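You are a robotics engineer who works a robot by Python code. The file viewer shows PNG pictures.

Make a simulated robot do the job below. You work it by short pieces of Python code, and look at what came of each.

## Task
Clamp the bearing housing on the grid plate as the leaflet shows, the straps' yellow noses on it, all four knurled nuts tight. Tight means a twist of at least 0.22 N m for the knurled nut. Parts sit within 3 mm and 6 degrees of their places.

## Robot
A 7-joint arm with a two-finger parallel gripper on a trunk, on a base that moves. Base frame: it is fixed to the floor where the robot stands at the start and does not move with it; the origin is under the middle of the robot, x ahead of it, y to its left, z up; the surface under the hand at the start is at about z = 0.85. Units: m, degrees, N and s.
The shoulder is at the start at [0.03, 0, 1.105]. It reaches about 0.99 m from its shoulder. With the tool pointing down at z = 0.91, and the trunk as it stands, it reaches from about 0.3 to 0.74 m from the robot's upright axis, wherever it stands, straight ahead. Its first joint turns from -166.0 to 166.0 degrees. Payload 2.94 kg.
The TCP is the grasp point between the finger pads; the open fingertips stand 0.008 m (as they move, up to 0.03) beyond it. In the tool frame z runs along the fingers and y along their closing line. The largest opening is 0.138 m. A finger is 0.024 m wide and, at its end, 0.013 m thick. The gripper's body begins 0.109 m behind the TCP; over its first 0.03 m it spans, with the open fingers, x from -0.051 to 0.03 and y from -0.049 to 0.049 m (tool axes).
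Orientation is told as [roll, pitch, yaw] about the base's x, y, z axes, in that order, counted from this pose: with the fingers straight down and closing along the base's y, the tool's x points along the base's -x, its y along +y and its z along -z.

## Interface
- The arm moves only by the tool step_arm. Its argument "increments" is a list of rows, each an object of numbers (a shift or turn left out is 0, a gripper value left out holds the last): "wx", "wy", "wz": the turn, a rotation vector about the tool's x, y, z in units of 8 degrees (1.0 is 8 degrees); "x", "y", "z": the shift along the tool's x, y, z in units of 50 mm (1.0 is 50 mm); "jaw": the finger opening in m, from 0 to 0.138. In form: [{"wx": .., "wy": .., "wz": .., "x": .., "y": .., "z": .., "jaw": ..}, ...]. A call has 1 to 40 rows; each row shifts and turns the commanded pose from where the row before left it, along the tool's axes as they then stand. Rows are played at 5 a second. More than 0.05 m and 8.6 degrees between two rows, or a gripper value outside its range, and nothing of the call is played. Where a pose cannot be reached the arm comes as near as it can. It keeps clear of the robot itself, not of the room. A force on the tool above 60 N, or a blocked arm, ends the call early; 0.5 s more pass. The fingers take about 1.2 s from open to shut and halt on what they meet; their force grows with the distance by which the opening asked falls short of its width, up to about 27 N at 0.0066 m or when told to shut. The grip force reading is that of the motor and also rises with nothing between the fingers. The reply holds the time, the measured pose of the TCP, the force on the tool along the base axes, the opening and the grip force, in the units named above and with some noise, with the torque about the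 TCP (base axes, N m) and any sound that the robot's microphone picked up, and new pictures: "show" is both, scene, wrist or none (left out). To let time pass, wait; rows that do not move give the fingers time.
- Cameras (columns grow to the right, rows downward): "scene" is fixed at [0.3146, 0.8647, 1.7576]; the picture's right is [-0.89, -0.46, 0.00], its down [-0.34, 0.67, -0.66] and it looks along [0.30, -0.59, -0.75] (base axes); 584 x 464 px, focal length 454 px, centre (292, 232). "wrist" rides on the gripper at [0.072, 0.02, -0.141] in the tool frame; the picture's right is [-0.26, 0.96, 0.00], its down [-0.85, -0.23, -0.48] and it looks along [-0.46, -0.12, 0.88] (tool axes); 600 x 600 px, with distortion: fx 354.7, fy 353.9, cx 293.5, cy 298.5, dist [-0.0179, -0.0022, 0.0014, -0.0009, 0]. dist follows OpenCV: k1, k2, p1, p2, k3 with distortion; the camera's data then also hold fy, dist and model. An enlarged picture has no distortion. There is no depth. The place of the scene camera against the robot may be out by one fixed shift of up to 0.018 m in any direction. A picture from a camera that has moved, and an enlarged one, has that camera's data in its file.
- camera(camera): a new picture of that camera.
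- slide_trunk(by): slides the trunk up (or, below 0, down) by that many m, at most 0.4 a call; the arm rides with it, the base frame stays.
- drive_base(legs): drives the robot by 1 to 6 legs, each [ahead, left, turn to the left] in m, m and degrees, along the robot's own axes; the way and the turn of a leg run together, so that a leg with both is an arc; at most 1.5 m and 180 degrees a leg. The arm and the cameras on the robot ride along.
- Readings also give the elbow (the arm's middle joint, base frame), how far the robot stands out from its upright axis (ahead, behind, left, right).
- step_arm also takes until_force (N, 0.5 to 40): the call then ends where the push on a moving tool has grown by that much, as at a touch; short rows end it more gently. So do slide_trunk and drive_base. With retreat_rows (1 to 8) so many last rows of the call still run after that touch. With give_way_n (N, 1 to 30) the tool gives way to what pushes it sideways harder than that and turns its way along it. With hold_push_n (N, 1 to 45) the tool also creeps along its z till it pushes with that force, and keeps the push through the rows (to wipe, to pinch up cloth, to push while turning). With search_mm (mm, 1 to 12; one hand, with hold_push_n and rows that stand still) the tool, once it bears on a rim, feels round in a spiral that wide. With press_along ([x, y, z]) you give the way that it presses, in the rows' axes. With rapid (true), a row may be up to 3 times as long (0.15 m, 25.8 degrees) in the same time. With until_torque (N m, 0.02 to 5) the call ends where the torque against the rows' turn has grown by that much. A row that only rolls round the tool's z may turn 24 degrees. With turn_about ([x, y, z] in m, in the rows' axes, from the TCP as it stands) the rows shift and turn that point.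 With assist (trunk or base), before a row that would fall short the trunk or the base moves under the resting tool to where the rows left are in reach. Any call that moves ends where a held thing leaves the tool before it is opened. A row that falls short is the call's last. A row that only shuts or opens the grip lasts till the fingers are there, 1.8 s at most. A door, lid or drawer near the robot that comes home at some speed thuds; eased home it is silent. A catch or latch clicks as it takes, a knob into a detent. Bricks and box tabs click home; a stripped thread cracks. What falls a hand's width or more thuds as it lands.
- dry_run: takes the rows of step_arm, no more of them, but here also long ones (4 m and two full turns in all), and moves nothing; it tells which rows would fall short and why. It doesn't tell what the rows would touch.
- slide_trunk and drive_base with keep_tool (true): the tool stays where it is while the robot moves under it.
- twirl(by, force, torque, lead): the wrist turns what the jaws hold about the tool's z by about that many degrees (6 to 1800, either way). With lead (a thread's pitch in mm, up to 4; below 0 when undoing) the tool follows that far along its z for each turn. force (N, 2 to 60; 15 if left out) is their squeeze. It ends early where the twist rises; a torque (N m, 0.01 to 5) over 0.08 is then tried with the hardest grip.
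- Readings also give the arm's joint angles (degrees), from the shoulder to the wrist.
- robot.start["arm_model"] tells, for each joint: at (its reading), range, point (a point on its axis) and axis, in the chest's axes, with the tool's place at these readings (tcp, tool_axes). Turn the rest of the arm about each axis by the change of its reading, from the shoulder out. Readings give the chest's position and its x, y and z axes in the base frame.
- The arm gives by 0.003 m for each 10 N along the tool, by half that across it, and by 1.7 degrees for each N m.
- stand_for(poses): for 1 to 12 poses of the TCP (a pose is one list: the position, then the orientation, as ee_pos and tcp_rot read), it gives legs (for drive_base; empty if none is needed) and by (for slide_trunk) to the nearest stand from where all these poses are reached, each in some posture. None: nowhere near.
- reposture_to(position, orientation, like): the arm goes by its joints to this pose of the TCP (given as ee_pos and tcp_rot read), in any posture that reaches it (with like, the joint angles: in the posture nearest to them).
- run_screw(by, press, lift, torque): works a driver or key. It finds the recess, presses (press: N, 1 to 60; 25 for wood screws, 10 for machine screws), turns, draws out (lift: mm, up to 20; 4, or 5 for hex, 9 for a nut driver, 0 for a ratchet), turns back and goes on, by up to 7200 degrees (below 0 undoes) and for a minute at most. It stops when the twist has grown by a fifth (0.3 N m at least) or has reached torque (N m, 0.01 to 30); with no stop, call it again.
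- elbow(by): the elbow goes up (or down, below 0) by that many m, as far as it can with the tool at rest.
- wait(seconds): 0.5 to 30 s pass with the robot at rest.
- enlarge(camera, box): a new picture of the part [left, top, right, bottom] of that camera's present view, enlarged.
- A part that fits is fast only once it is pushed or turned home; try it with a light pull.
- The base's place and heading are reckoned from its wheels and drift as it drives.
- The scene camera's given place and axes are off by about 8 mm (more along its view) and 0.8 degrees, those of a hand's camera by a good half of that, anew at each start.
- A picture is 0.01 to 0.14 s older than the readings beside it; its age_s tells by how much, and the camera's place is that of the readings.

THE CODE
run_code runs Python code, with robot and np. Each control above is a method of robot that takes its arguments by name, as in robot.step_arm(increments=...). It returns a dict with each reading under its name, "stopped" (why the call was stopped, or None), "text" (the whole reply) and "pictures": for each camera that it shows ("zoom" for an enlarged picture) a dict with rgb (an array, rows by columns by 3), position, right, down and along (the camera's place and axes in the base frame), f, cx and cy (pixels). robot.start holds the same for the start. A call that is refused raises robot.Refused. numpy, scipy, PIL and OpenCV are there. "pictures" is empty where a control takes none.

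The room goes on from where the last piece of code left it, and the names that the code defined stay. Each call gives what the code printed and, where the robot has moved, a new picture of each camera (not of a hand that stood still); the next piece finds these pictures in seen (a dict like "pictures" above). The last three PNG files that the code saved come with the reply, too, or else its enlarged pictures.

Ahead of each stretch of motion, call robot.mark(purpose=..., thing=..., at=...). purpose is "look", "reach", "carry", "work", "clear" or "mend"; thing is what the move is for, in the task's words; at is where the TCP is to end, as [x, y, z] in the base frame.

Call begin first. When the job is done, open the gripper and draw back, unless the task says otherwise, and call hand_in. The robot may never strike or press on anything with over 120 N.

Request:
begin()

```text
The code runs in /workdir/runs/start0.
clock: 0.0
ee_pos: [0.5073, 0.0595, 1.2158]
tcp_rot: [0.0, 0.0, 0.0]
wrist_force: [0.2, -0.1, 0.2]
torque: [0.01, -0.01, 0.04]
finger_gap: 0.1381
gripper_force: 0.0
joint angles: [-12.4, 16.1, -7.5, 72.2, 2.1, 91.8, 5.3]
elbow: [0.1601, 0.024, 1.4428]
trunk travel left (down, up): [-0.325, 0.129]
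robot x, y, heading: [-0.0013, 0.0008, -0.0]
stands out: [0.558, 0.283, 0.283, 0.283]
chest position: [-0.0007, -0.0003, 1.1047]
chest axes: [[1.0, 0.0, 0.0], [0.0, 1.0, 0.0], [0.0, 0.0, 1.0]]
at 0 s; pictures: scene, wrist
```

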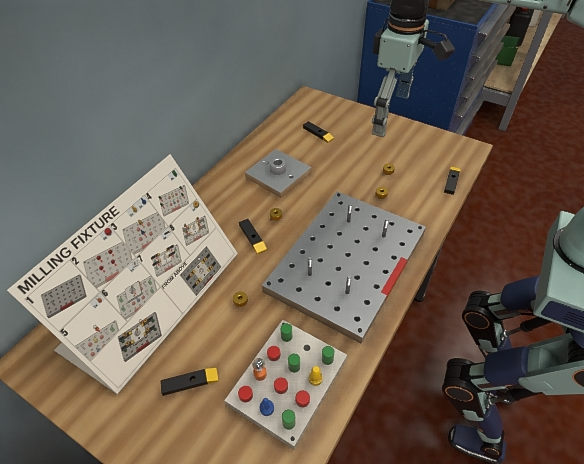

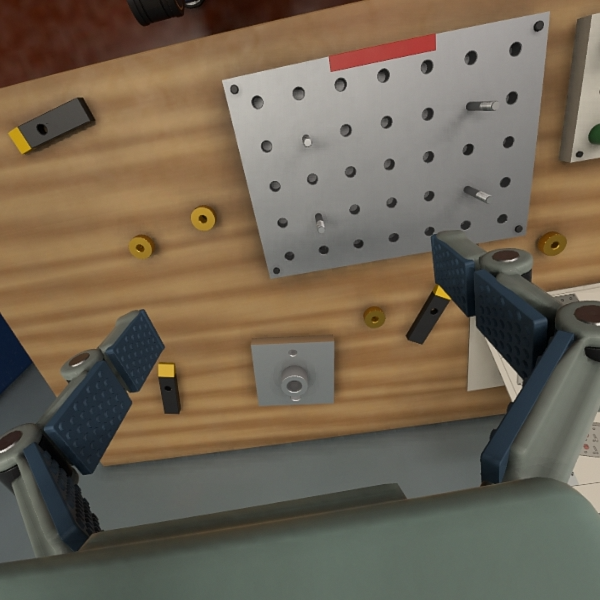

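```python
from PIL import Image
import cv2
print(robot.start.keys())
print(robot.start['arm_model'])
for k,v in robot.start['pictures'].items(): print(k,{a:b for a,b in v.items() if a!='rgb'})
r=robot.enlarge(camera='scene',box=[0,145,250,400]); z=r['pictures']['zoom']; print(z['rgb'].shape, r['text'])
Image.fromarray(z['rgb']).save('a.png')
```

```text
dict_keys(['stopped', 'text', 'clock', 'ee_pos', 'tcp_rot', 'wrist_force', 'torque', 'finger_gap', 'gripper_force', 'joint angles', 'elbow', 'trunk travel left (down, up)', 'robot x, y, heading', 'stands out', 'chest position', 'chest axes', 'pictures', 'arm_model'])
{'at': [-12.43, 16.05, -7.45, 72.25, 2.05, 91.82, 5.34], 'range': [[-164.0, 164.0], [-84.0, 118.0], [-147.0, 147.0], [2.0, 147.0], [-164.0, 164.0], [-115.0, 115.0], [-172.0, 172.0]], 'point': [[0.03, 0.0, -0.14], [0.03, 0.0, 0.0], [0.0592, 0.0064, 0.1038], [0.16, 0.0241, 0.3366], [0.2703, 0.0356, 0.3743], [0.5071, 0.0578, 0.3819], [0.5071, 0.0577, 0.3119]], 'axis': [[0.0, 0.0, -1.0], [-0.2153, 0.9766, 0.0], [0.27, 0.0595, 0.961], [-0.0917, 0.9951, -0.0359], [0.9952, 0.0929, 0.0319], [-0.0929, 0.9957, -0.0001], [0.0001, -0.0001, -1.0]], 'slides': [False, False, False, False, False, False, False], 'tcp': [0.5071, 0.0577, 0.1099], 'tool_axes': [[-1.0, 0.0002, -0.0001], [0.0002, 1.0, -0.0001], [0.0001, -0.0001, -1.0]]}
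scene {'position': array([0.3146, 0.8647, 1.7576]), 'right': array([-0.8901, -0.4558,  0.    ]), 'down': array([-0.3418,  0.6674, -0.6616]), 'along': array([ 0.3016, -0.5889, -0.7499]), 'f': 453.8, 'cx': 292.0, 'cy': 232.0, 'age_s': 0.114}
wrist {'position': array([0.4349, 0.0765, 1.3549]), 'right': array([0.2618, 0.9651, 0.    ]), 'down': array([ 0.8487, -0.2302,  0.4761]), 'along': array([ 0.4596, -0.1246, -0.8793]), 'f': 354.7, 'cx': 293.5, 'cy': 298.5, 'fy': 353.9, 'dist': array([-0.0179, -0.0022,  0.0014, -0.0009,  0.    ]), 'model': 'radial', 'age_s': 0.097}
(464, 584, 3) 1.82 times; it has an f, cx and cy of its own
at 0 s; pictures: a.png
```

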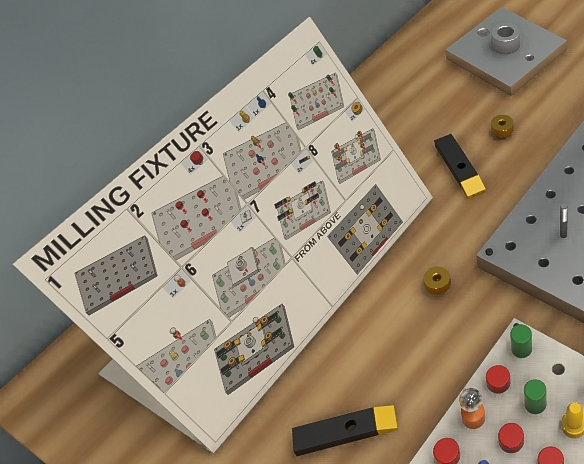

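```python
S0=robot.start['pictures']['scene']; W0=robot.start['pictures']['wrist']
def mosaic(cam,box,scale=6,base=None):
    # returns a mosaic of zooms in the base picture's (undistorted) pixel frame
    l,t,r_,b=box
    Wd,Ht=(584,464) if cam=='scene' else (600,600)
    tw,th=Wd/scale,Ht/scale
    out=np.zeros((int((b-t)*scale),int((r_-l)*scale),3),np.float32); wsum=np.zeros(out.shape[:2],np.float32)
    B=base
    RB=np.array([B['right'],B['down'],B['along']])
    KB=np.array([[B['f']*scale,0,(B['cx']-l)*scale],[0,B['f']*scale,(B['cy']-t)*scale],[0,0,1]])
    nx=int(np.ceil((r_-l)/(tw*0.85))); ny=int(np.ceil((b-t)/(th*0.85)))
    for x in (np.linspace(l,r_-tw,nx) if nx>1 else [l]):
        for y in (np.linspace(t,b-th,ny) if ny>1 else [t]):
            z=robot.enlarge(camera=cam,box=[float(x),float(y),float(x+tw),float(y+th)])['pictures']['zoom']
            RZ=np.array([z['right'],z['down'],z['along']]); KZ=np.array([[z['f'],0,z['cx']],[0,z['f'],z['cy']],[0,0,1]])
            H=KB@RB@np.linalg.inv(RZ)@np.linalg.inv(KZ)
            im=cv2.warpPerspective(z['rgb'].astype(np.float32),H,(out.shape[1],out.shape[0]))
            m=np.zeros(z['rgb'].shape[:2],np.float32); m[2:-2,2:-2]=1
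            m=cv2.warpPerspective(m,H,(out.shape[1],out.shape[0]))
            out+=im*m[...,None]; wsum+=m
    return (out/np.maximum(wsum,1e-6)[...,None]).clip(0,255).astype(np.uint8)
z=robot.enlarge(camera='scene',box=[100,200,197.3,277.3])['pictures']['zoom']; print({a:b for a,b in z.items() if a!='rgb'})
M=mosaic('scene',[0,145,250,400],6,S0)
Image.fromarray(M).save('m.png')
# leaflet corners
src=np.float32([[8,290],[171,154],[238,253],[118,393]]); src=(src-[0,145])*6
dst=np.float32([[0,0],[1500,0],[1500,1060],[0,1060]])
H=cv2.getPerspectiveTransform(np.float32(src),dst)
L=cv2.warpPerspective(M,H,(1500,1060),flags=cv2.INTER_CUBIC)
Image.fromarray(L).save('leaf.png')
```

```text
{'position': array([0.3146, 0.8647, 1.7576]), 'right': array([-0.8901, -0.4558,  0.    ]), 'down': array([-0.3418,  0.6674, -0.6616]), 'along': array([ 0.3016, -0.5889, -0.7499]), 'f': 2723.5, 'cx': 1152.4, 'cy': 192.1, 'age_s': 0.114}
at 0 s; pictures: m.png, leaf.png
```

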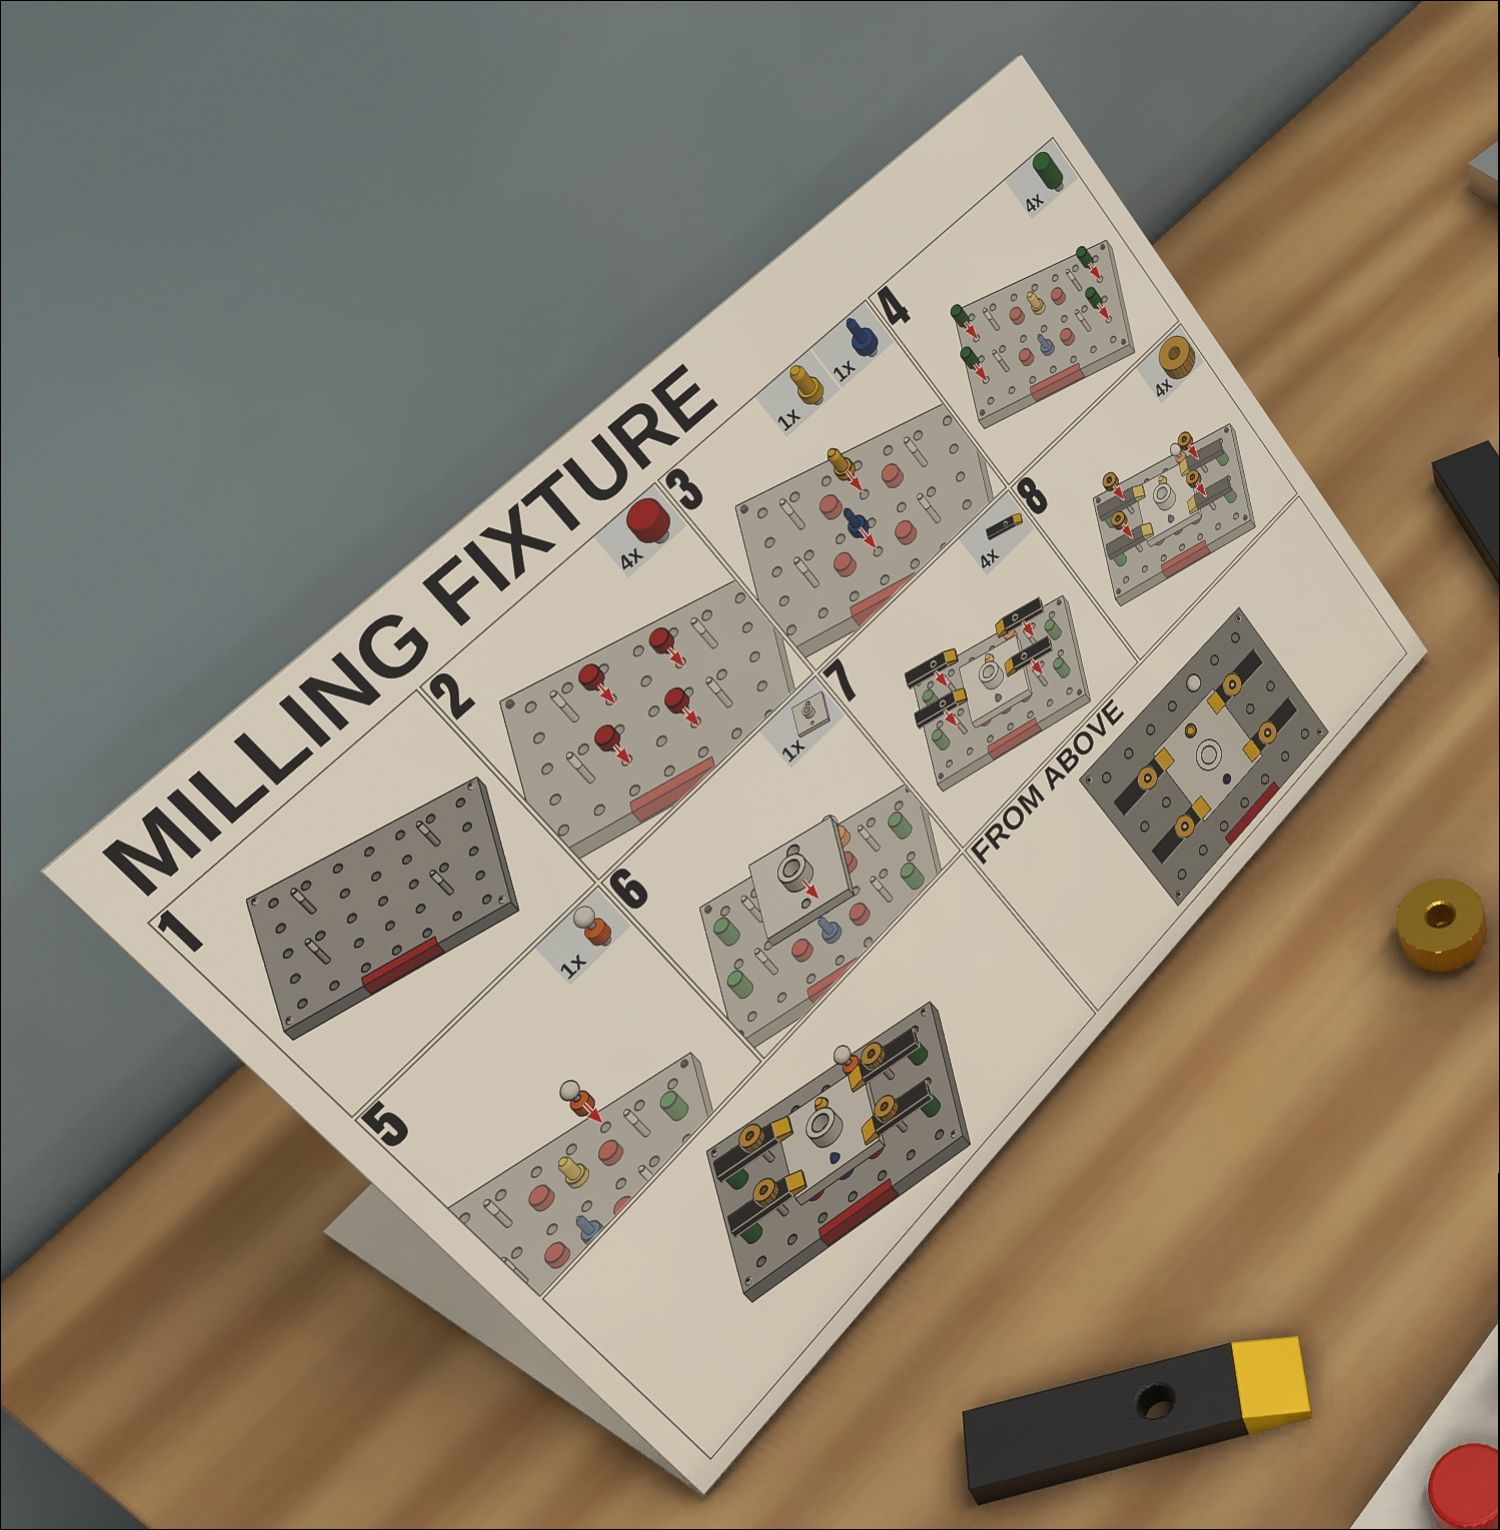

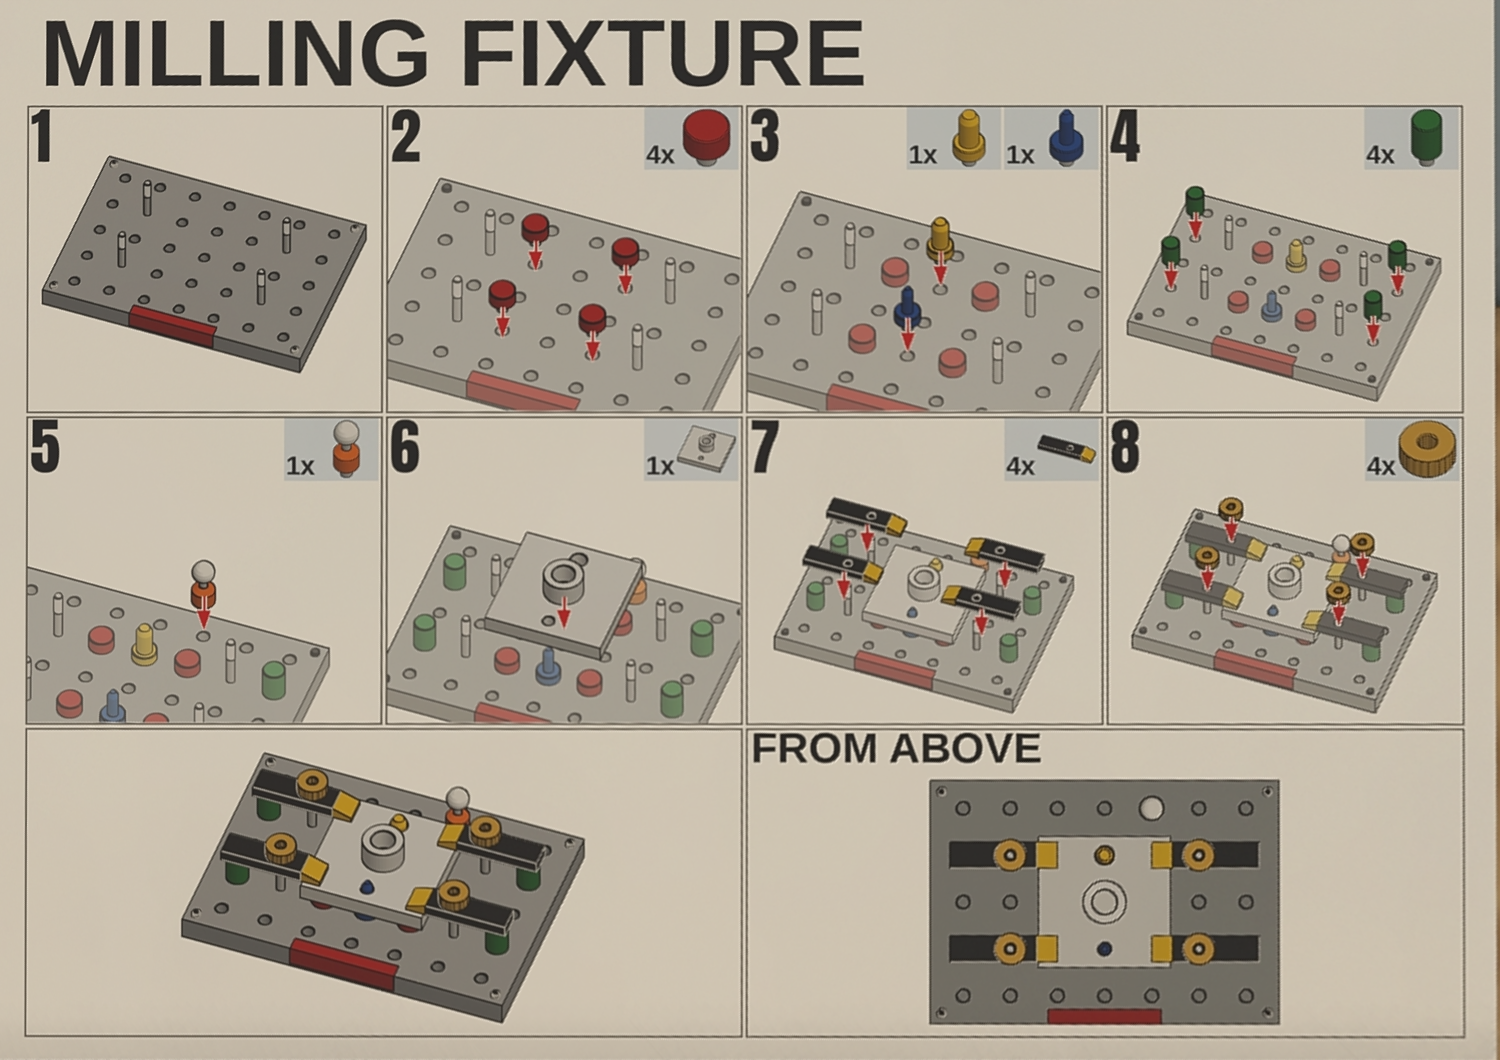

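```python
MS=mosaic('scene',[150,80,500,455],6,S0)
Image.fromarray(MS).save('ms.png')
MW=mosaic('wrist',[0,0,600,480],4,W0)
Image.fromarray(MW).save('mw.png')
```

```text
at 0 s; pictures: none, as the robot has not moved
```

View /workdir/runs/start0/ms.png

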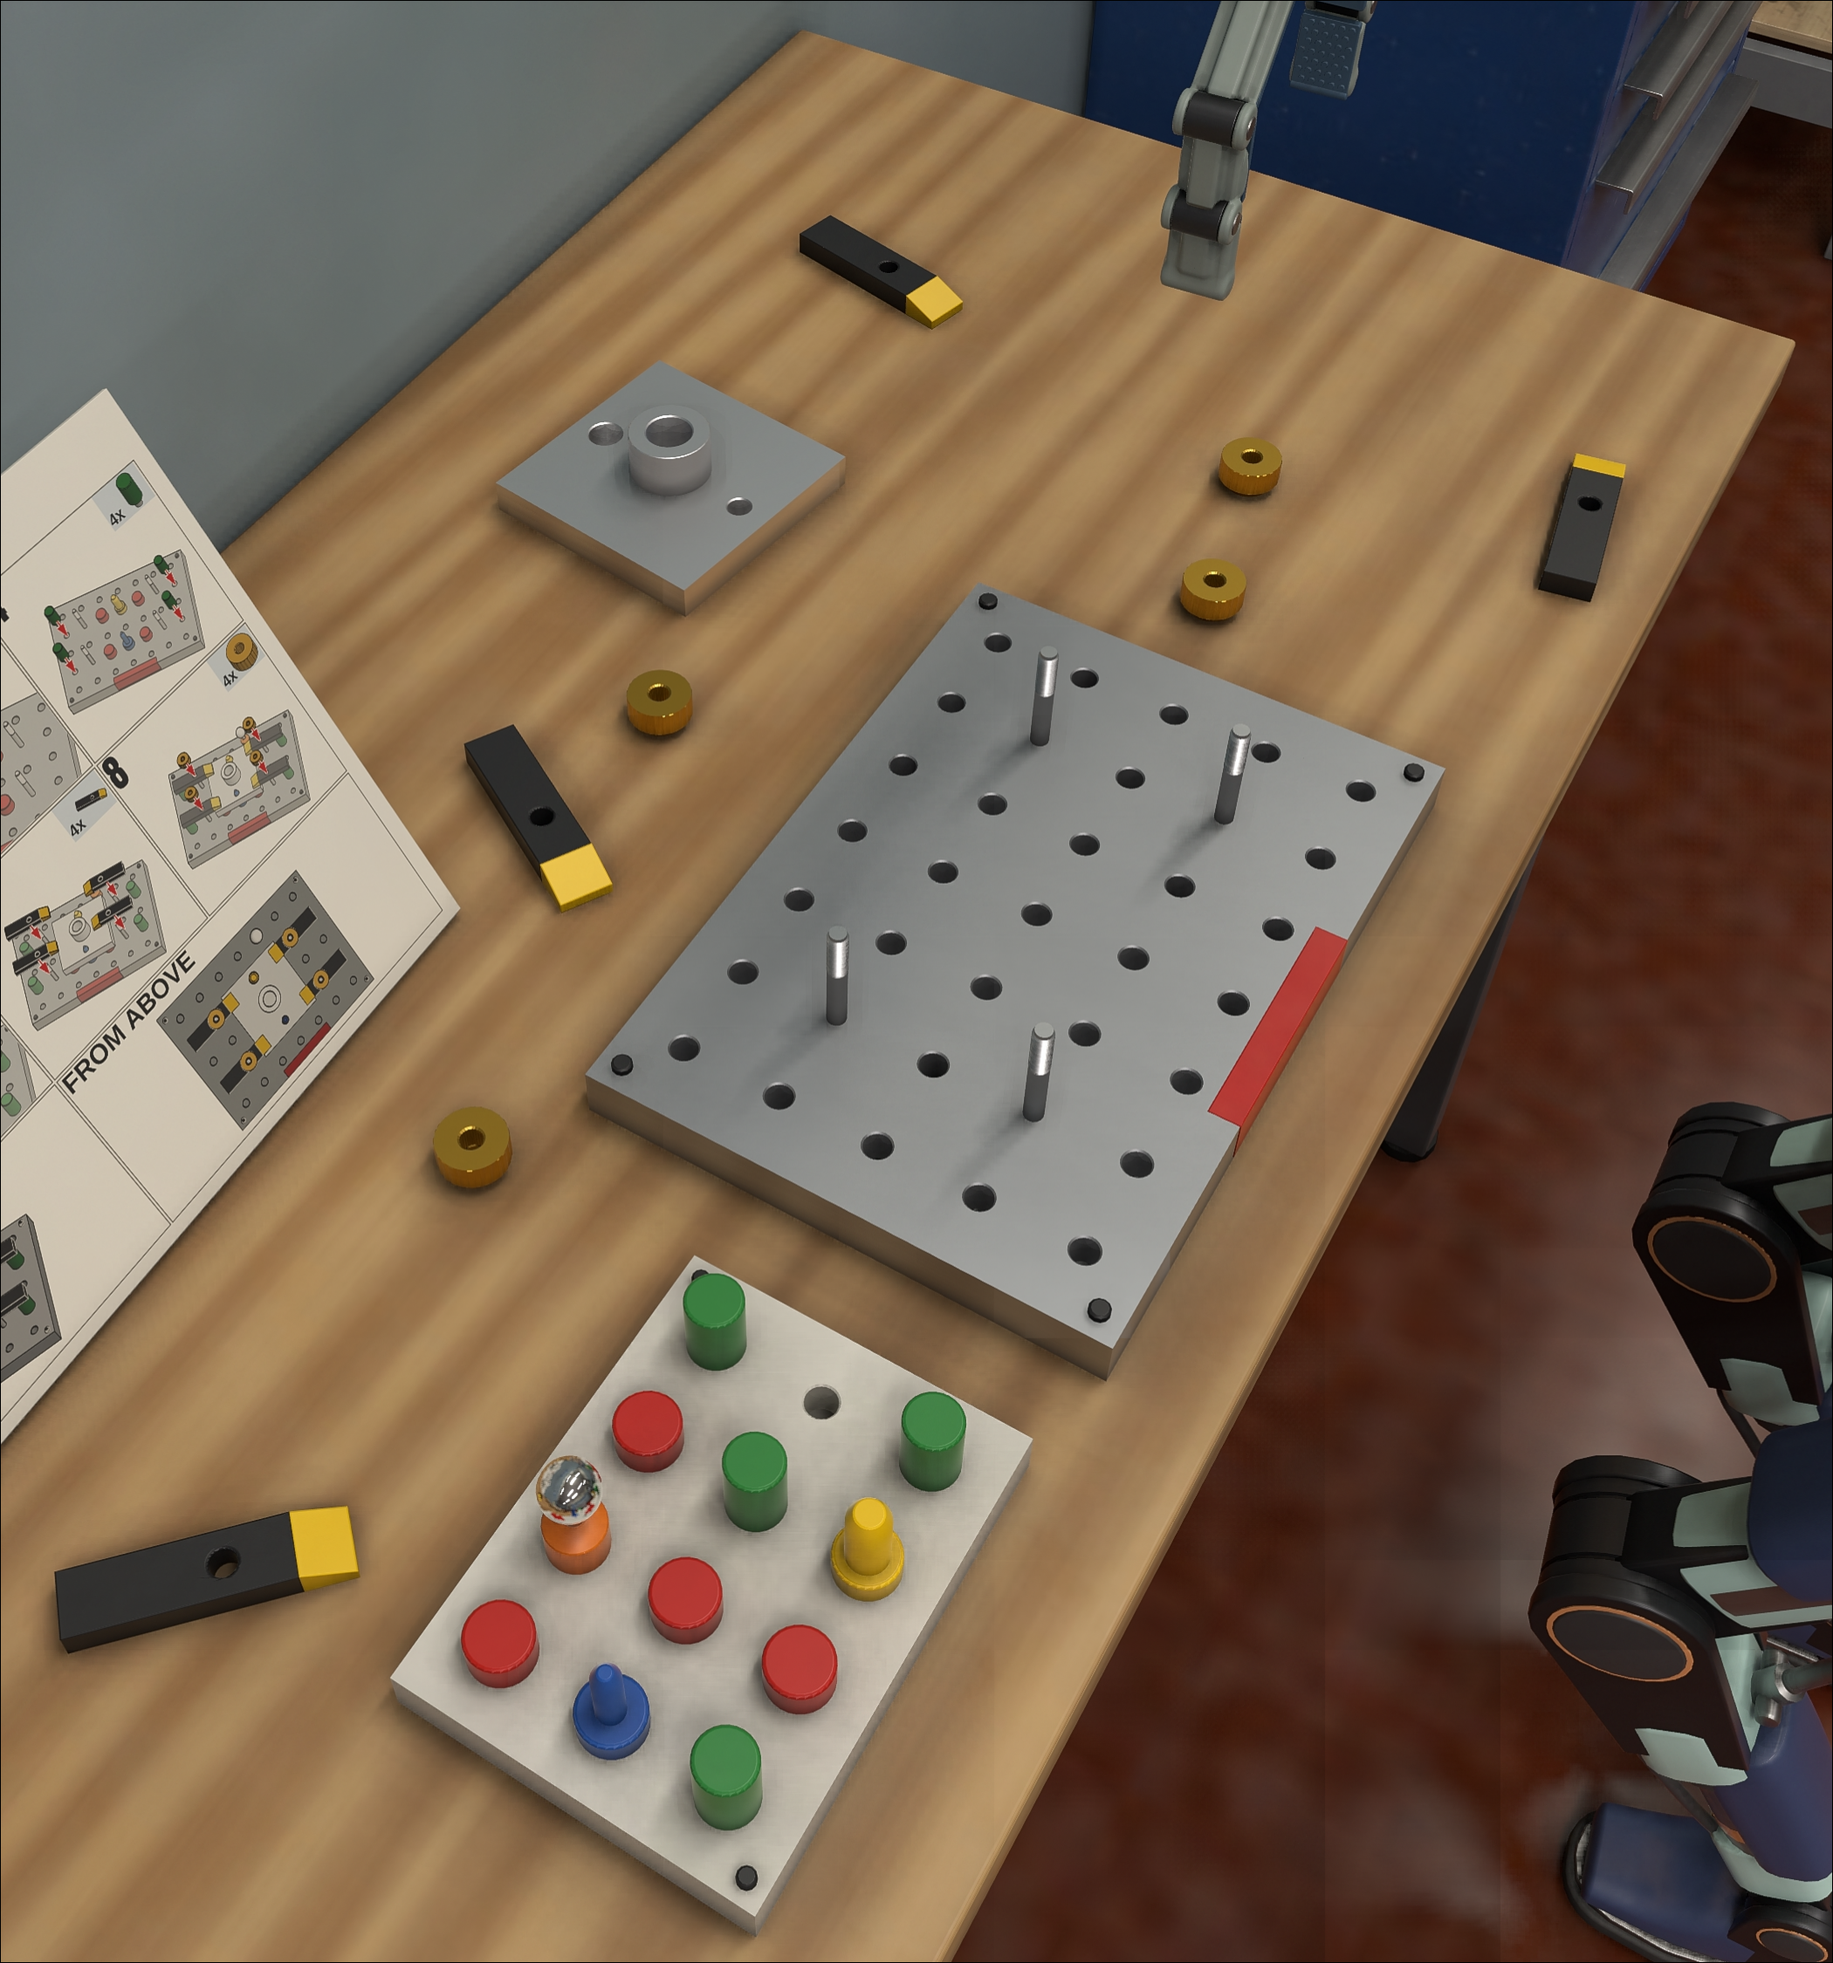

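View /workdir/runs/start0/mw.png

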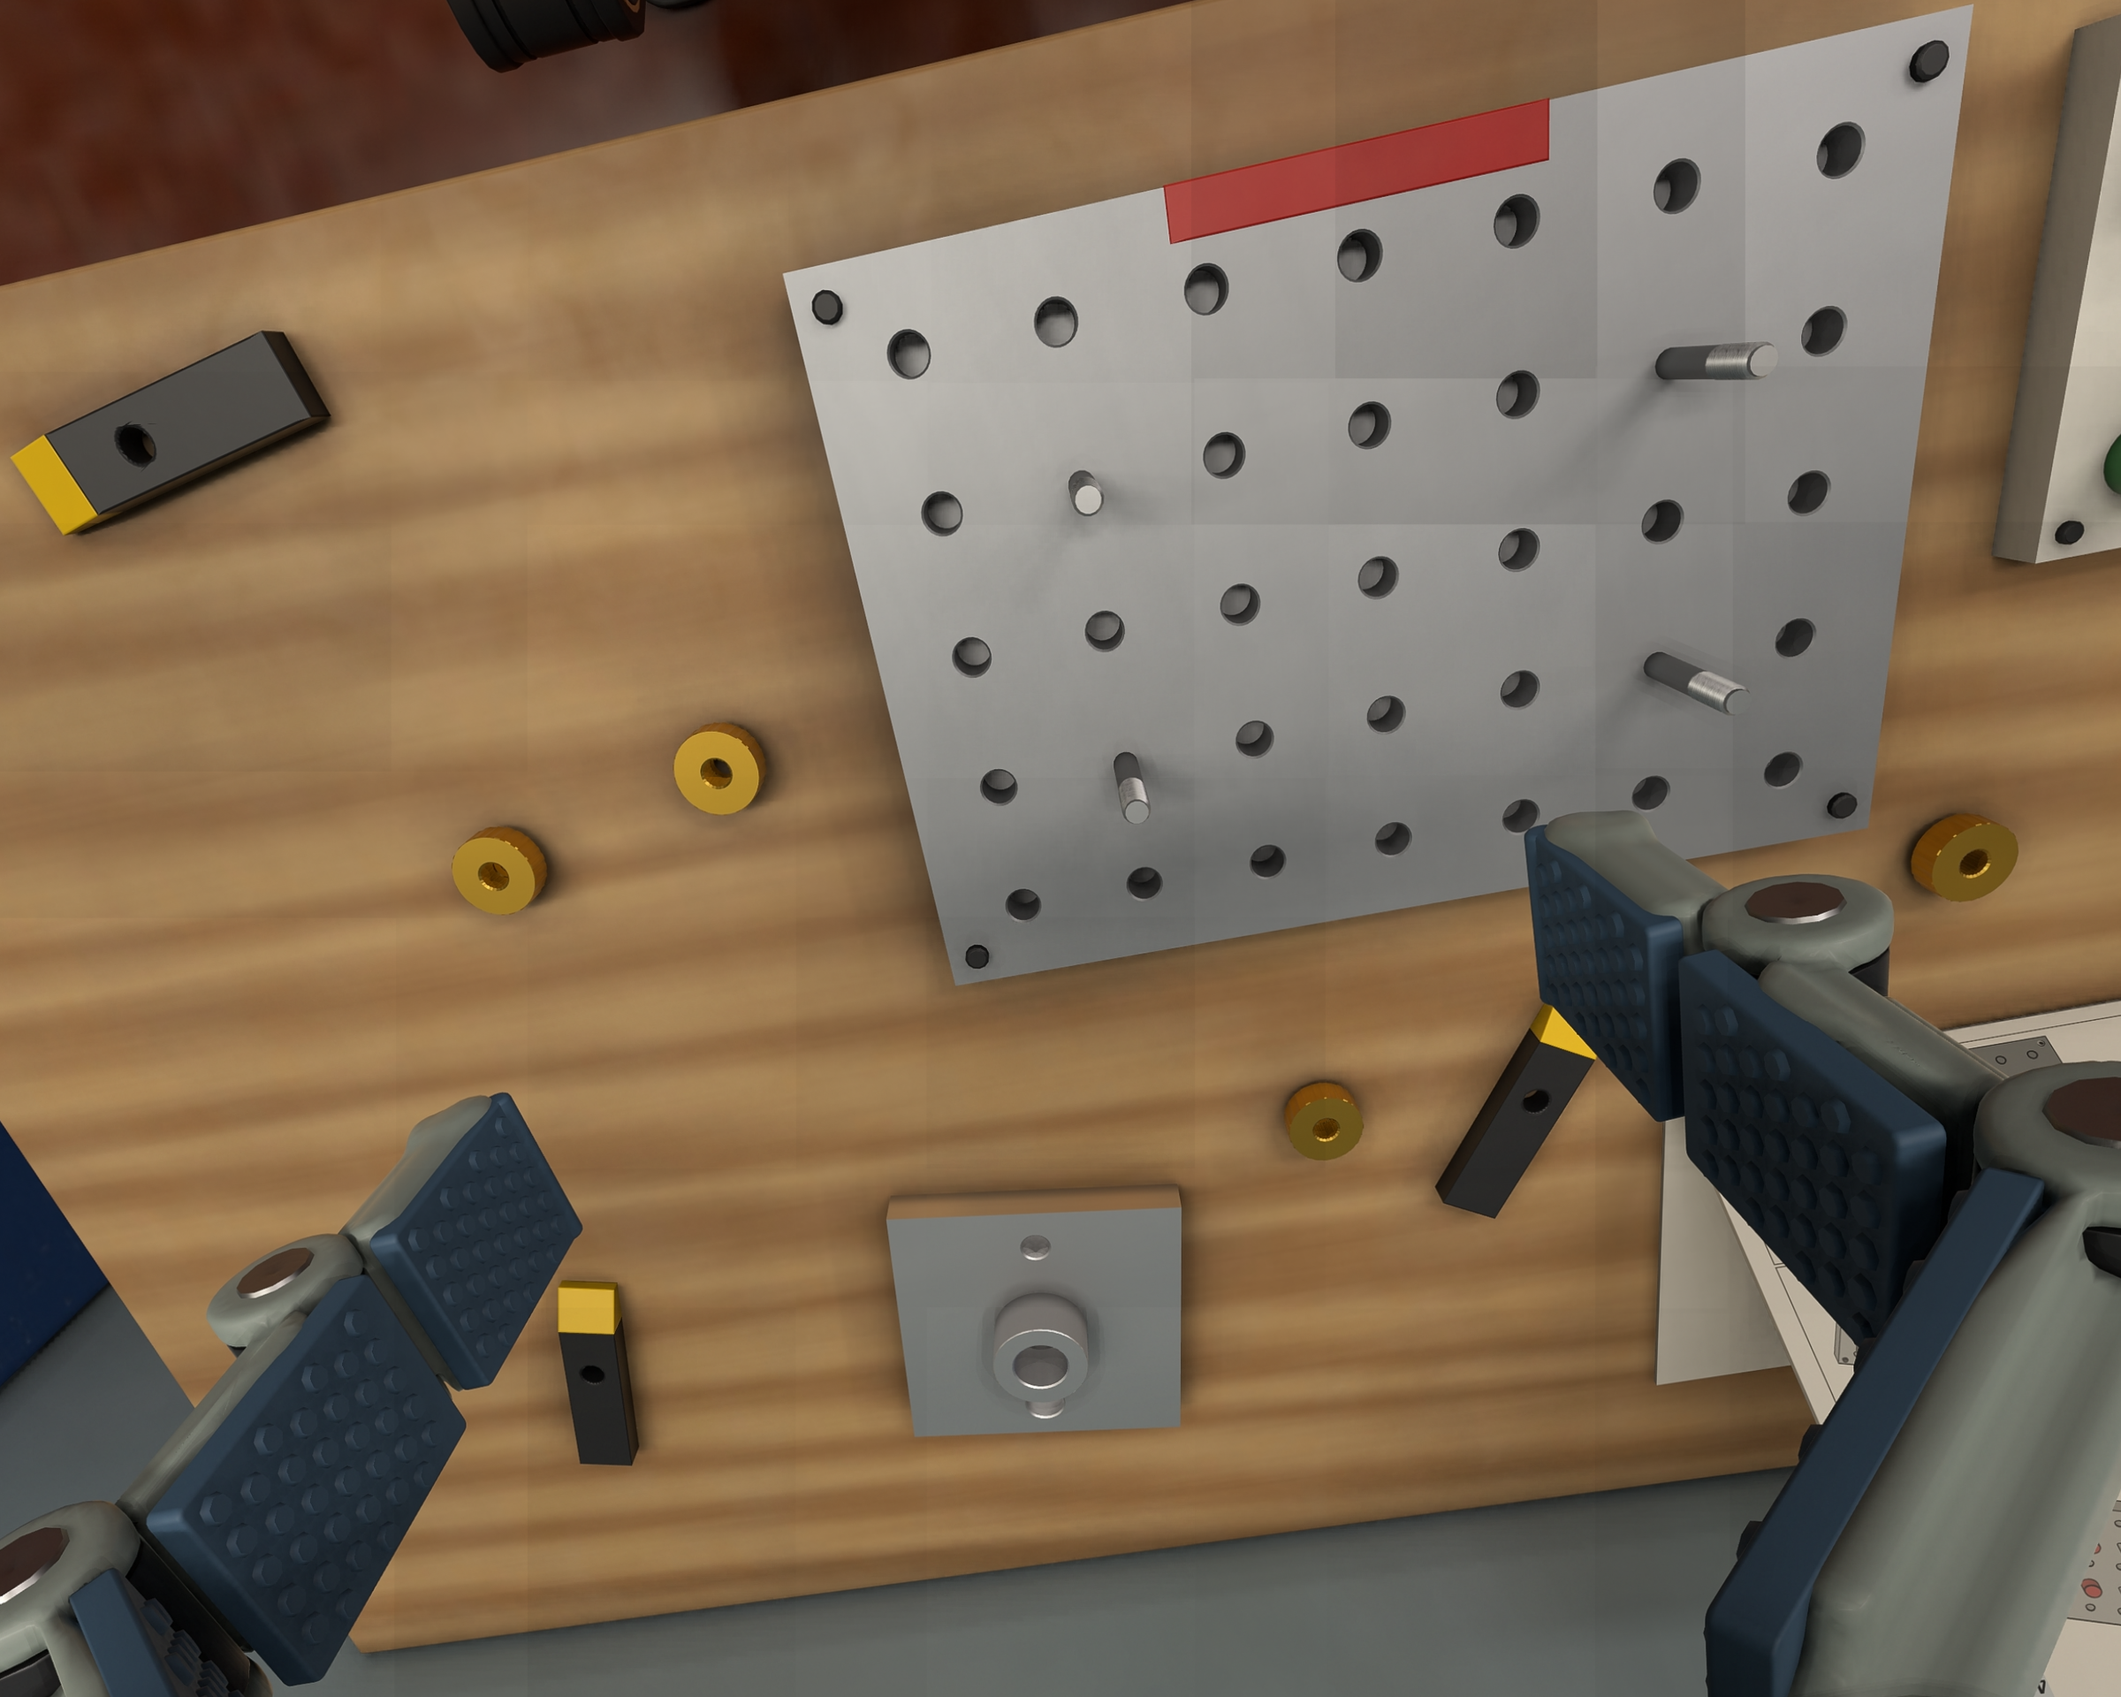

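```python
from scipy.optimize import least_squares
from scipy.spatial.transform import Rotation as Rot
from scipy.ndimage import map_coordinates, gaussian_filter
np.set_printoptions(precision=4,suppress=True,linewidth=160)
def camof(B,box,scale):
    return dict(p=np.array(B['position'],float),R=orth(np.array([B['right'],B['down'],B['along']]).T),f=B['f']*scale,cx=(B['cx']-box[0])*scale,cy=(B['cy']-box[1])*scale)
def orth(R):
    u,s,vt=np.linalg.svd(R); return u@vt
def proj(c,P):
    q=(np.asarray(P,float)-c['p'])@c['R']
    return np.stack([c['f']*q[...,0]/q[...,2]+c['cx'],c['f']*q[...,1]/q[...,2]+c['cy']],-1)
def ray(c,uv):
    uv=np.asarray(uv,float)
    d=np.stack([(uv[...,0]-c['cx'])/c['f'],(uv[...,1]-c['cy'])/c['f'],np.ones(uv.shape[:-1])],-1)@c['R'].T
    return d/np.linalg.norm(d,axis=-1,keepdims=True)
def onz(c,uv,z):
    d=ray(c,uv); t=(z-c['p'][2])/d[...,2]; return c['p']+d*t[...,None]
def tri(obs):
    A=np.zeros((3,3)); b=np.zeros(3)
    for c,uv in obs:
        d=ray(c,uv); Q=np.eye(3)-np.outer(d,d); A+=Q; b+=Q@c['p']
    P=np.linalg.solve(A,b)
    return P,[np.linalg.norm(np.cross(P-c['p'],ray(c,uv))) for c,uv in obs]
cS=camof(S0,[150,80],6); cW=camof(W0,[0,0],4)
ks=2100/1855; kw=2400/2156
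# (col,row): corners
ps={(1,1):(1097,1267),(7,1):(1377,801),(7,5):(1009,651),(1,5):(692,1061)}
pw={(1,1):(1871,152),(7,1):(923,360),(7,5):(1039,919),(1,5):(1812,782)}
for k in ps: print(k,tri([(cS,np.array(ps[k])*ks),(cW,np.array(pw[k])*kw)]))
z=robot.enlarge(camera='wrist',box=[300,100,400,200])['pictures']['zoom']; print({a:b for a,b in z.items() if a!='rgb'})
Image.fromarray(z['rgb']).save('a.png')
Image.fromarray(MS[900:1300,1000:1500]).resize((1500,1200),Image.BICUBIC).save('b.png')
```

```text
(1, 1) (array([0.4323, 0.3349, 0.8738]), [np.float64(0.008260702673192876), np.float64(0.008260702673192708)])
(7, 1) (array([0.4077, 0.0353, 0.8792]), [np.float64(0.009826216541066676), np.float64(0.00982621654106664)])
(7, 5) (array([0.6044, 0.0228, 0.8855]), [np.float64(0.0074725380782315375), np.float64(0.007472538078231566)])
(1, 5) (array([0.6313, 0.3184, 0.8765]), [np.float64(0.007175461727862909), np.float64(0.007175461727862909)])
{'position': array([0.4349, 0.0765, 1.3549]), 'right': array([0.2618, 0.9651, 0.    ]), 'down': array([ 0.8487, -0.2302,  0.4761]), 'along': array([ 0.4596, -0.1246, -0.8793]), 'f': 2082.0, 'cx': -35.3, 'cy': 1180.8, 'age_s': 0.097}
at 0 s; pictures: a.png, b.png
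```

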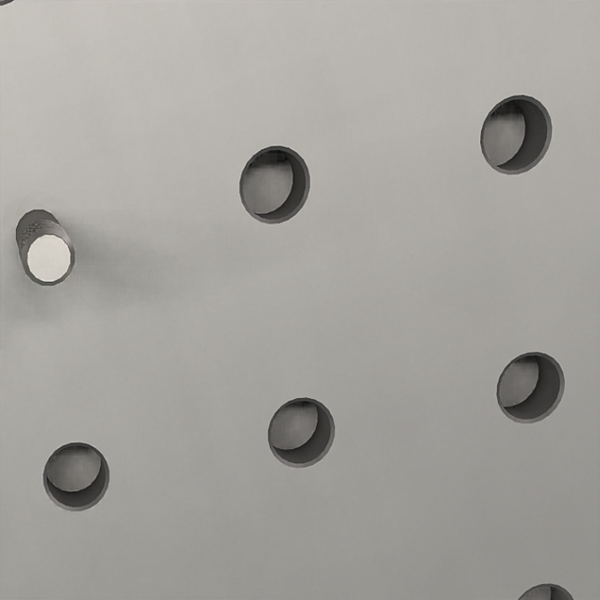

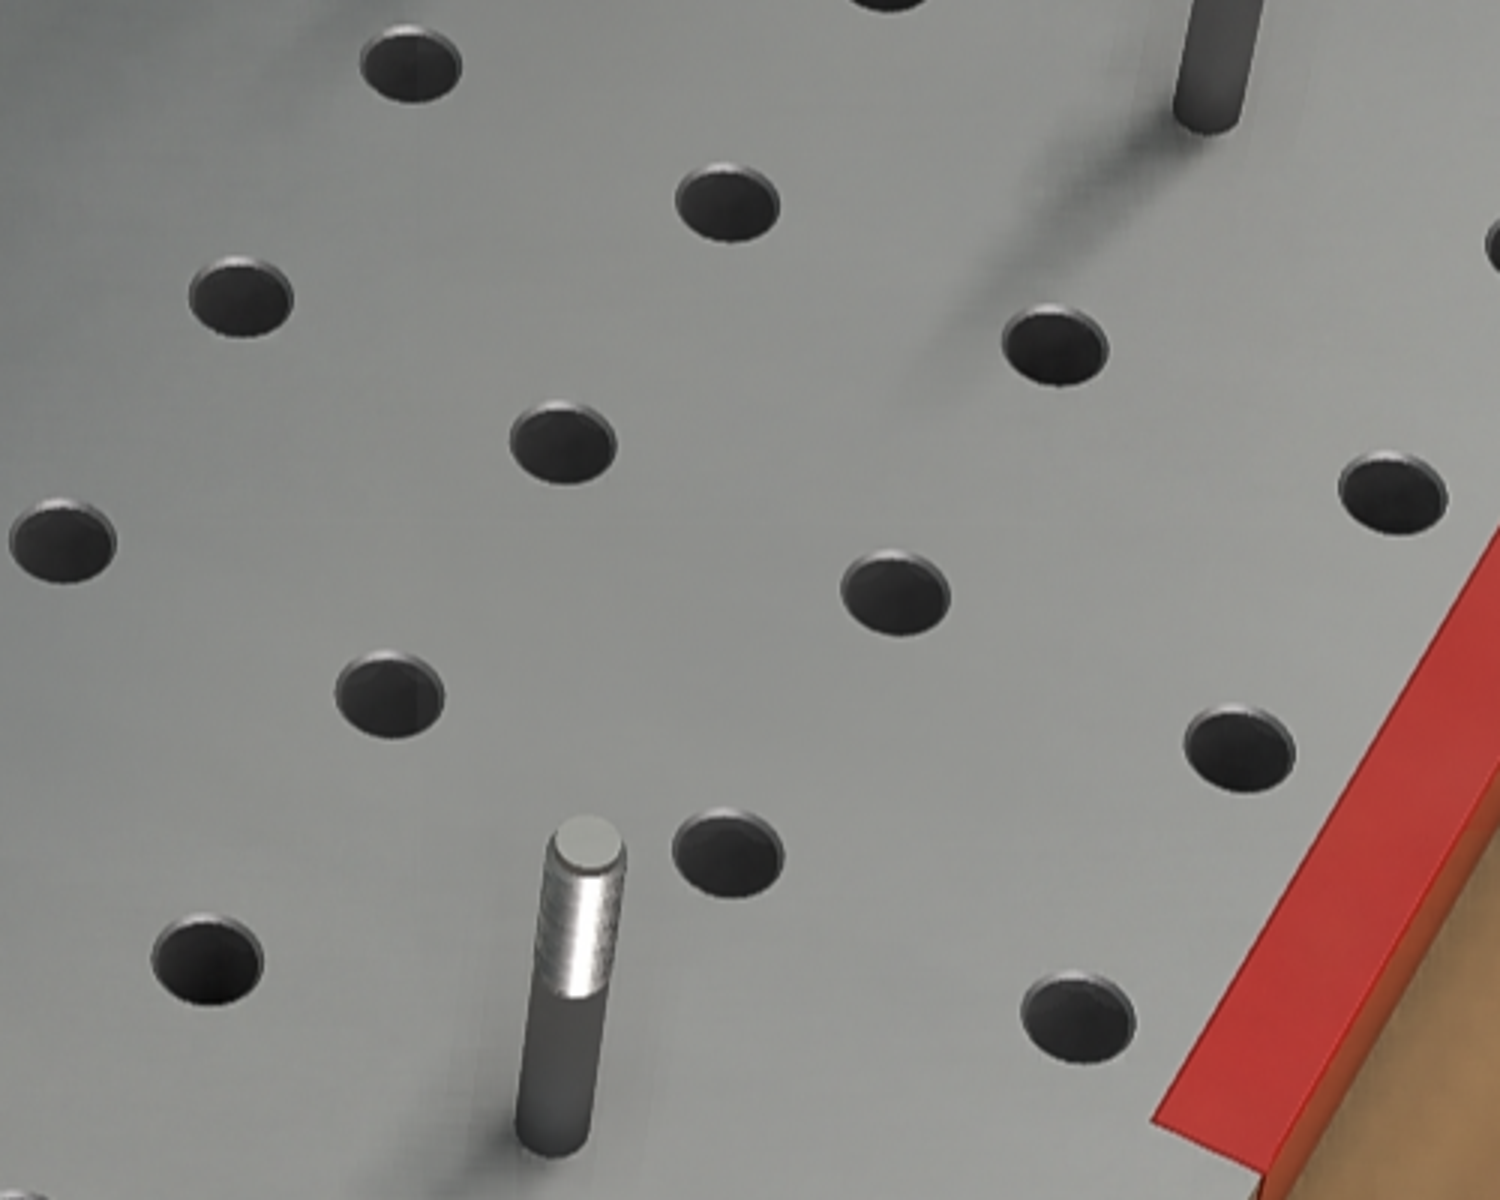

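```python
PITCH=0.05
def hole(c,r,z=0): return np.array([(c-4)*PITCH,(r-3)*PITCH,z])
STUDS=[(2,2),(2,4),(6,2),(6,4)]
HOLES=[(c,r) for c in range(1,8) for r in range(1,6) if (c,r) not in STUDS]
def pnp(c,P,uv):
    K=np.array([[c['f'],0,c['cx']],[0,c['f'],c['cy']],[0,0,1]])
    ok,rv,tv=cv2.solvePnP(np.float64(P),np.float64(uv),K,None)
    R=cv2.Rodrigues(rv)[0].T
    return dict(c,R=R,p=(-R@tv).ravel())
def samp(img,uv):
    return np.stack([map_coordinates(img[...,k],[uv[...,1]-0.5,uv[...,0]-0.5],order=1,mode='constant',cval=np.nan) for k in range(img.shape[2])],-1)
def circ_edges(img,c,C,r0,w=0.0015,n=48,outer=True,minc=12,ang=None):
    # edge points near the horizontal circle centre C radius r0
    a=np.linspace(0,2*np.pi,n,endpoint=False) if ang is None else ang
    rr=np.linspace(r0-w,r0+w,61)
    P=C+np.stack([np.cos(a)[:,None]*rr,np.sin(a)[:,None]*rr,0*a[:,None]*rr],-1)
    uv=proj(c,P); v=samp(img,uv)
    out=[]
    for i in range(len(a)):
        if np.isnan(v[i]).any(): continue
        g=np.linalg.norm(np.gradient(gaussian_filter(v[i],[1.2,0]),axis=0),axis=1)
        if np.linalg.norm(v[i].max(0)-v[i].min(0))<minc: continue
        pk=[j for j in range(2,59) if g[j]>=g[j-1] and g[j]>g[j+1] and g[j]>0.35*g.max()]
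        if not pk: continue
        j=pk[-1] if outer is True else (pk[0] if outer is False else max(pk,key=lambda j:g[j]))
        d=0.5*(g[j-1]-g[j+1])/(g[j-1]-2*g[j]+g[j+1])
        out.append(uv[i,j]+(uv[i,j+1]-uv[i,j])*d)
    return np.array(out).reshape(-1,2)
def pert(c,x): return dict(c,p=c['p']+x[:3],R=Rot.from_rotvec(x[3:6]).as_matrix()@c['R'])
def fit_cam(img,c,holes,r0=0.0068,w=0.0015,freef=False):
    img=img.astype(np.float32)
    for it in range(3):
        E=[];Cs=[]
        for h in holes:
            e=circ_edges(img,c,hole(*h),r0,w if it==0 else 0.001)
            E.append(e);Cs.append(np.tile(hole(*h),(len(e),1)))
        E=np.vstack(E);Cs=np.vstack(Cs)
        def mk(x):
            cc=pert(c,x)
            if freef: cc['f']=c['f']*(1+x[7])
            return cc
        f=lambda x:(np.linalg.norm(onz(mk(x),E,0)-Cs,axis=1)-x[6])*1e3
        s=least_squares(f,np.r_[np.zeros(6),r0,0],loss='cauchy',f_scale=0.1,x_scale=1e-3)
        c=mk(s.x); r0=s.x[6]
    print('n',len(E),'r',r0,'med res mm',np.median(abs(s.fun)),'f',c['f'])
    return c
pS=pnp(cS,[hole(*k) for k in ps],[np.array(v)*ks for v in ps.values()])
pW=pnp(cW,[hole(*k) for k in pw],[np.array(v)*kw for v in pw.values()])
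pS=fit_cam(MS,pS,HOLES); pW=fit_cam(MW,pW,[h for h in HOLES if h!=(3,5)])
for c0,c1 in ((cS,pS),(cW,pW)):
    R=c0['R']@c1['R'].T; t=c0['p']-R@c1['p']; print(t,Rot.from_matrix(R).as_euler('xyz',degrees=True))
_=fit_cam(MS,pS,HOLES,freef=True);_=fit_cam(MW,pW,[h for h in HOLES if h!=(3,5)],freef=True); print(pS['f'],pW['f'])
```

```text
n 1478 r 0.007291295997367136 med res mm 0.06894087164634838 f 2722.8
n 1428 r 0.0073357107954360725 med res mm 0.03864058740426883 f 1418.8
[0.5095 0.1827 0.8851] [ -0.9575  -0.6097 -94.8187]
[0.5289 0.1785 0.8751] [  0.2398  -0.0779 -94.4643]
n 1478 r 0.007291417839972065 med res mm 0.06813568908631012 f 2721.2720448578234
n 1429 r 0.007335704547971899 med res mm 0.03879409863140164 f 1419.0486630908135
2722.8 1418.8
at 0 s; pictures: none, as the robot has not moved
```

```python
def T2(a,b,name=''):
    P,e=tri([(pS,np.array(a)*ks),(pW,np.array(b)*kw)]); print(name,np.round(P*1e3,1),round(e[0]*1e3,2)); return P
T2((1060,662),(1155,824),'stud 6,4'); T2((1255,740),(1105,508),'stud 6,2'); T2((847,945),(1765,712),'stud 2,4'); T2((1056,1043),(1791,366),'stud 2,2')
T2((1267,462),(501,890),'nut far right'); T2((1229,587),(728,786),'nut right'); T2((667,701),(1348,1147),'nut back'); T2((477,1153),(2006,877),'nut left')
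T2((748,512),(1052,1267),'hous small'); T2((677,436),(1057,1388),'hous boss')
T2((668,365),(929,1459),'hc');T2((855,462),(901,1240),'hc');T2((693,597),(1200,1227),'hc');T2((502,489),(1199,1449),'hc')
T2((693,623),(1198,1205),'hc bottom')
T2((899,270),(601,1396),'strap A hole'); T2((1609,510),(137,452),'strap B hole'); T2((548,826),(1560,1118),'strap C hole')
T2((1462,778),(796,278),'plate corner');T2((1126,1364),(2005,5),'plate corner')
T2((1044,1457),(2109+40,15),'rack c?');T2((702,1272),(2069,572),'rack corner')
T2((811,31),(365,1678),'table corner')
Image.fromarray(MS[1400:2250,400:1250]).resize((1700,1700),Image.BICUBIC).save('b.png')
```

```text
stud 6,4 [100.1  50.4  60. ] 0.37
stud 6,2 [100.3 -49.7  60.7] 0.27
stud 2,4 [-99.8  50.1  60.9] 0.49
stud 2,2 [-99.8 -49.9  61.3] 0.28
nut far right [362.   50.   -8.3] 0.25
nut right [259.1  26.1  -8.5] 0.16
nut back [ 35.7 235.5  -8.1] 0.41
nut left [-234.6  157.4   -8.9] 0.13
hous small [178.7 276.2  -8.1] 0.48
hous boss [185.7 326.   19.4] 0.5
hc [264.5 385.3  -8.6] 0.15
hc [245.1 247.3  -8.2] 0.09
hc [106.8 265.9  -7.9] 0.12
hc [125.8 404.7  -8.7] 0.24
hc bottom [105.9 266.2 -26.4] 0.03
strap A hole [421.6 319.1 -16. ] 0.41
strap B hole [ 427.8 -124.2  -15. ] 0.2
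strap C hole [-60.2 242.7 -14.9] 0.61
plate corner [ 184.8 -129.8   -0. ] 0.25
plate corner [-184.6 -129.8    0.2] 0.04
rack c? [-233.2 -119.4   -8.6] 0.7
rack corner [-235.4   40.    -4.6] 0.17
table corner [654.9 522.6 -34.2] 0.13
at 0 s; pictures: b.png
```

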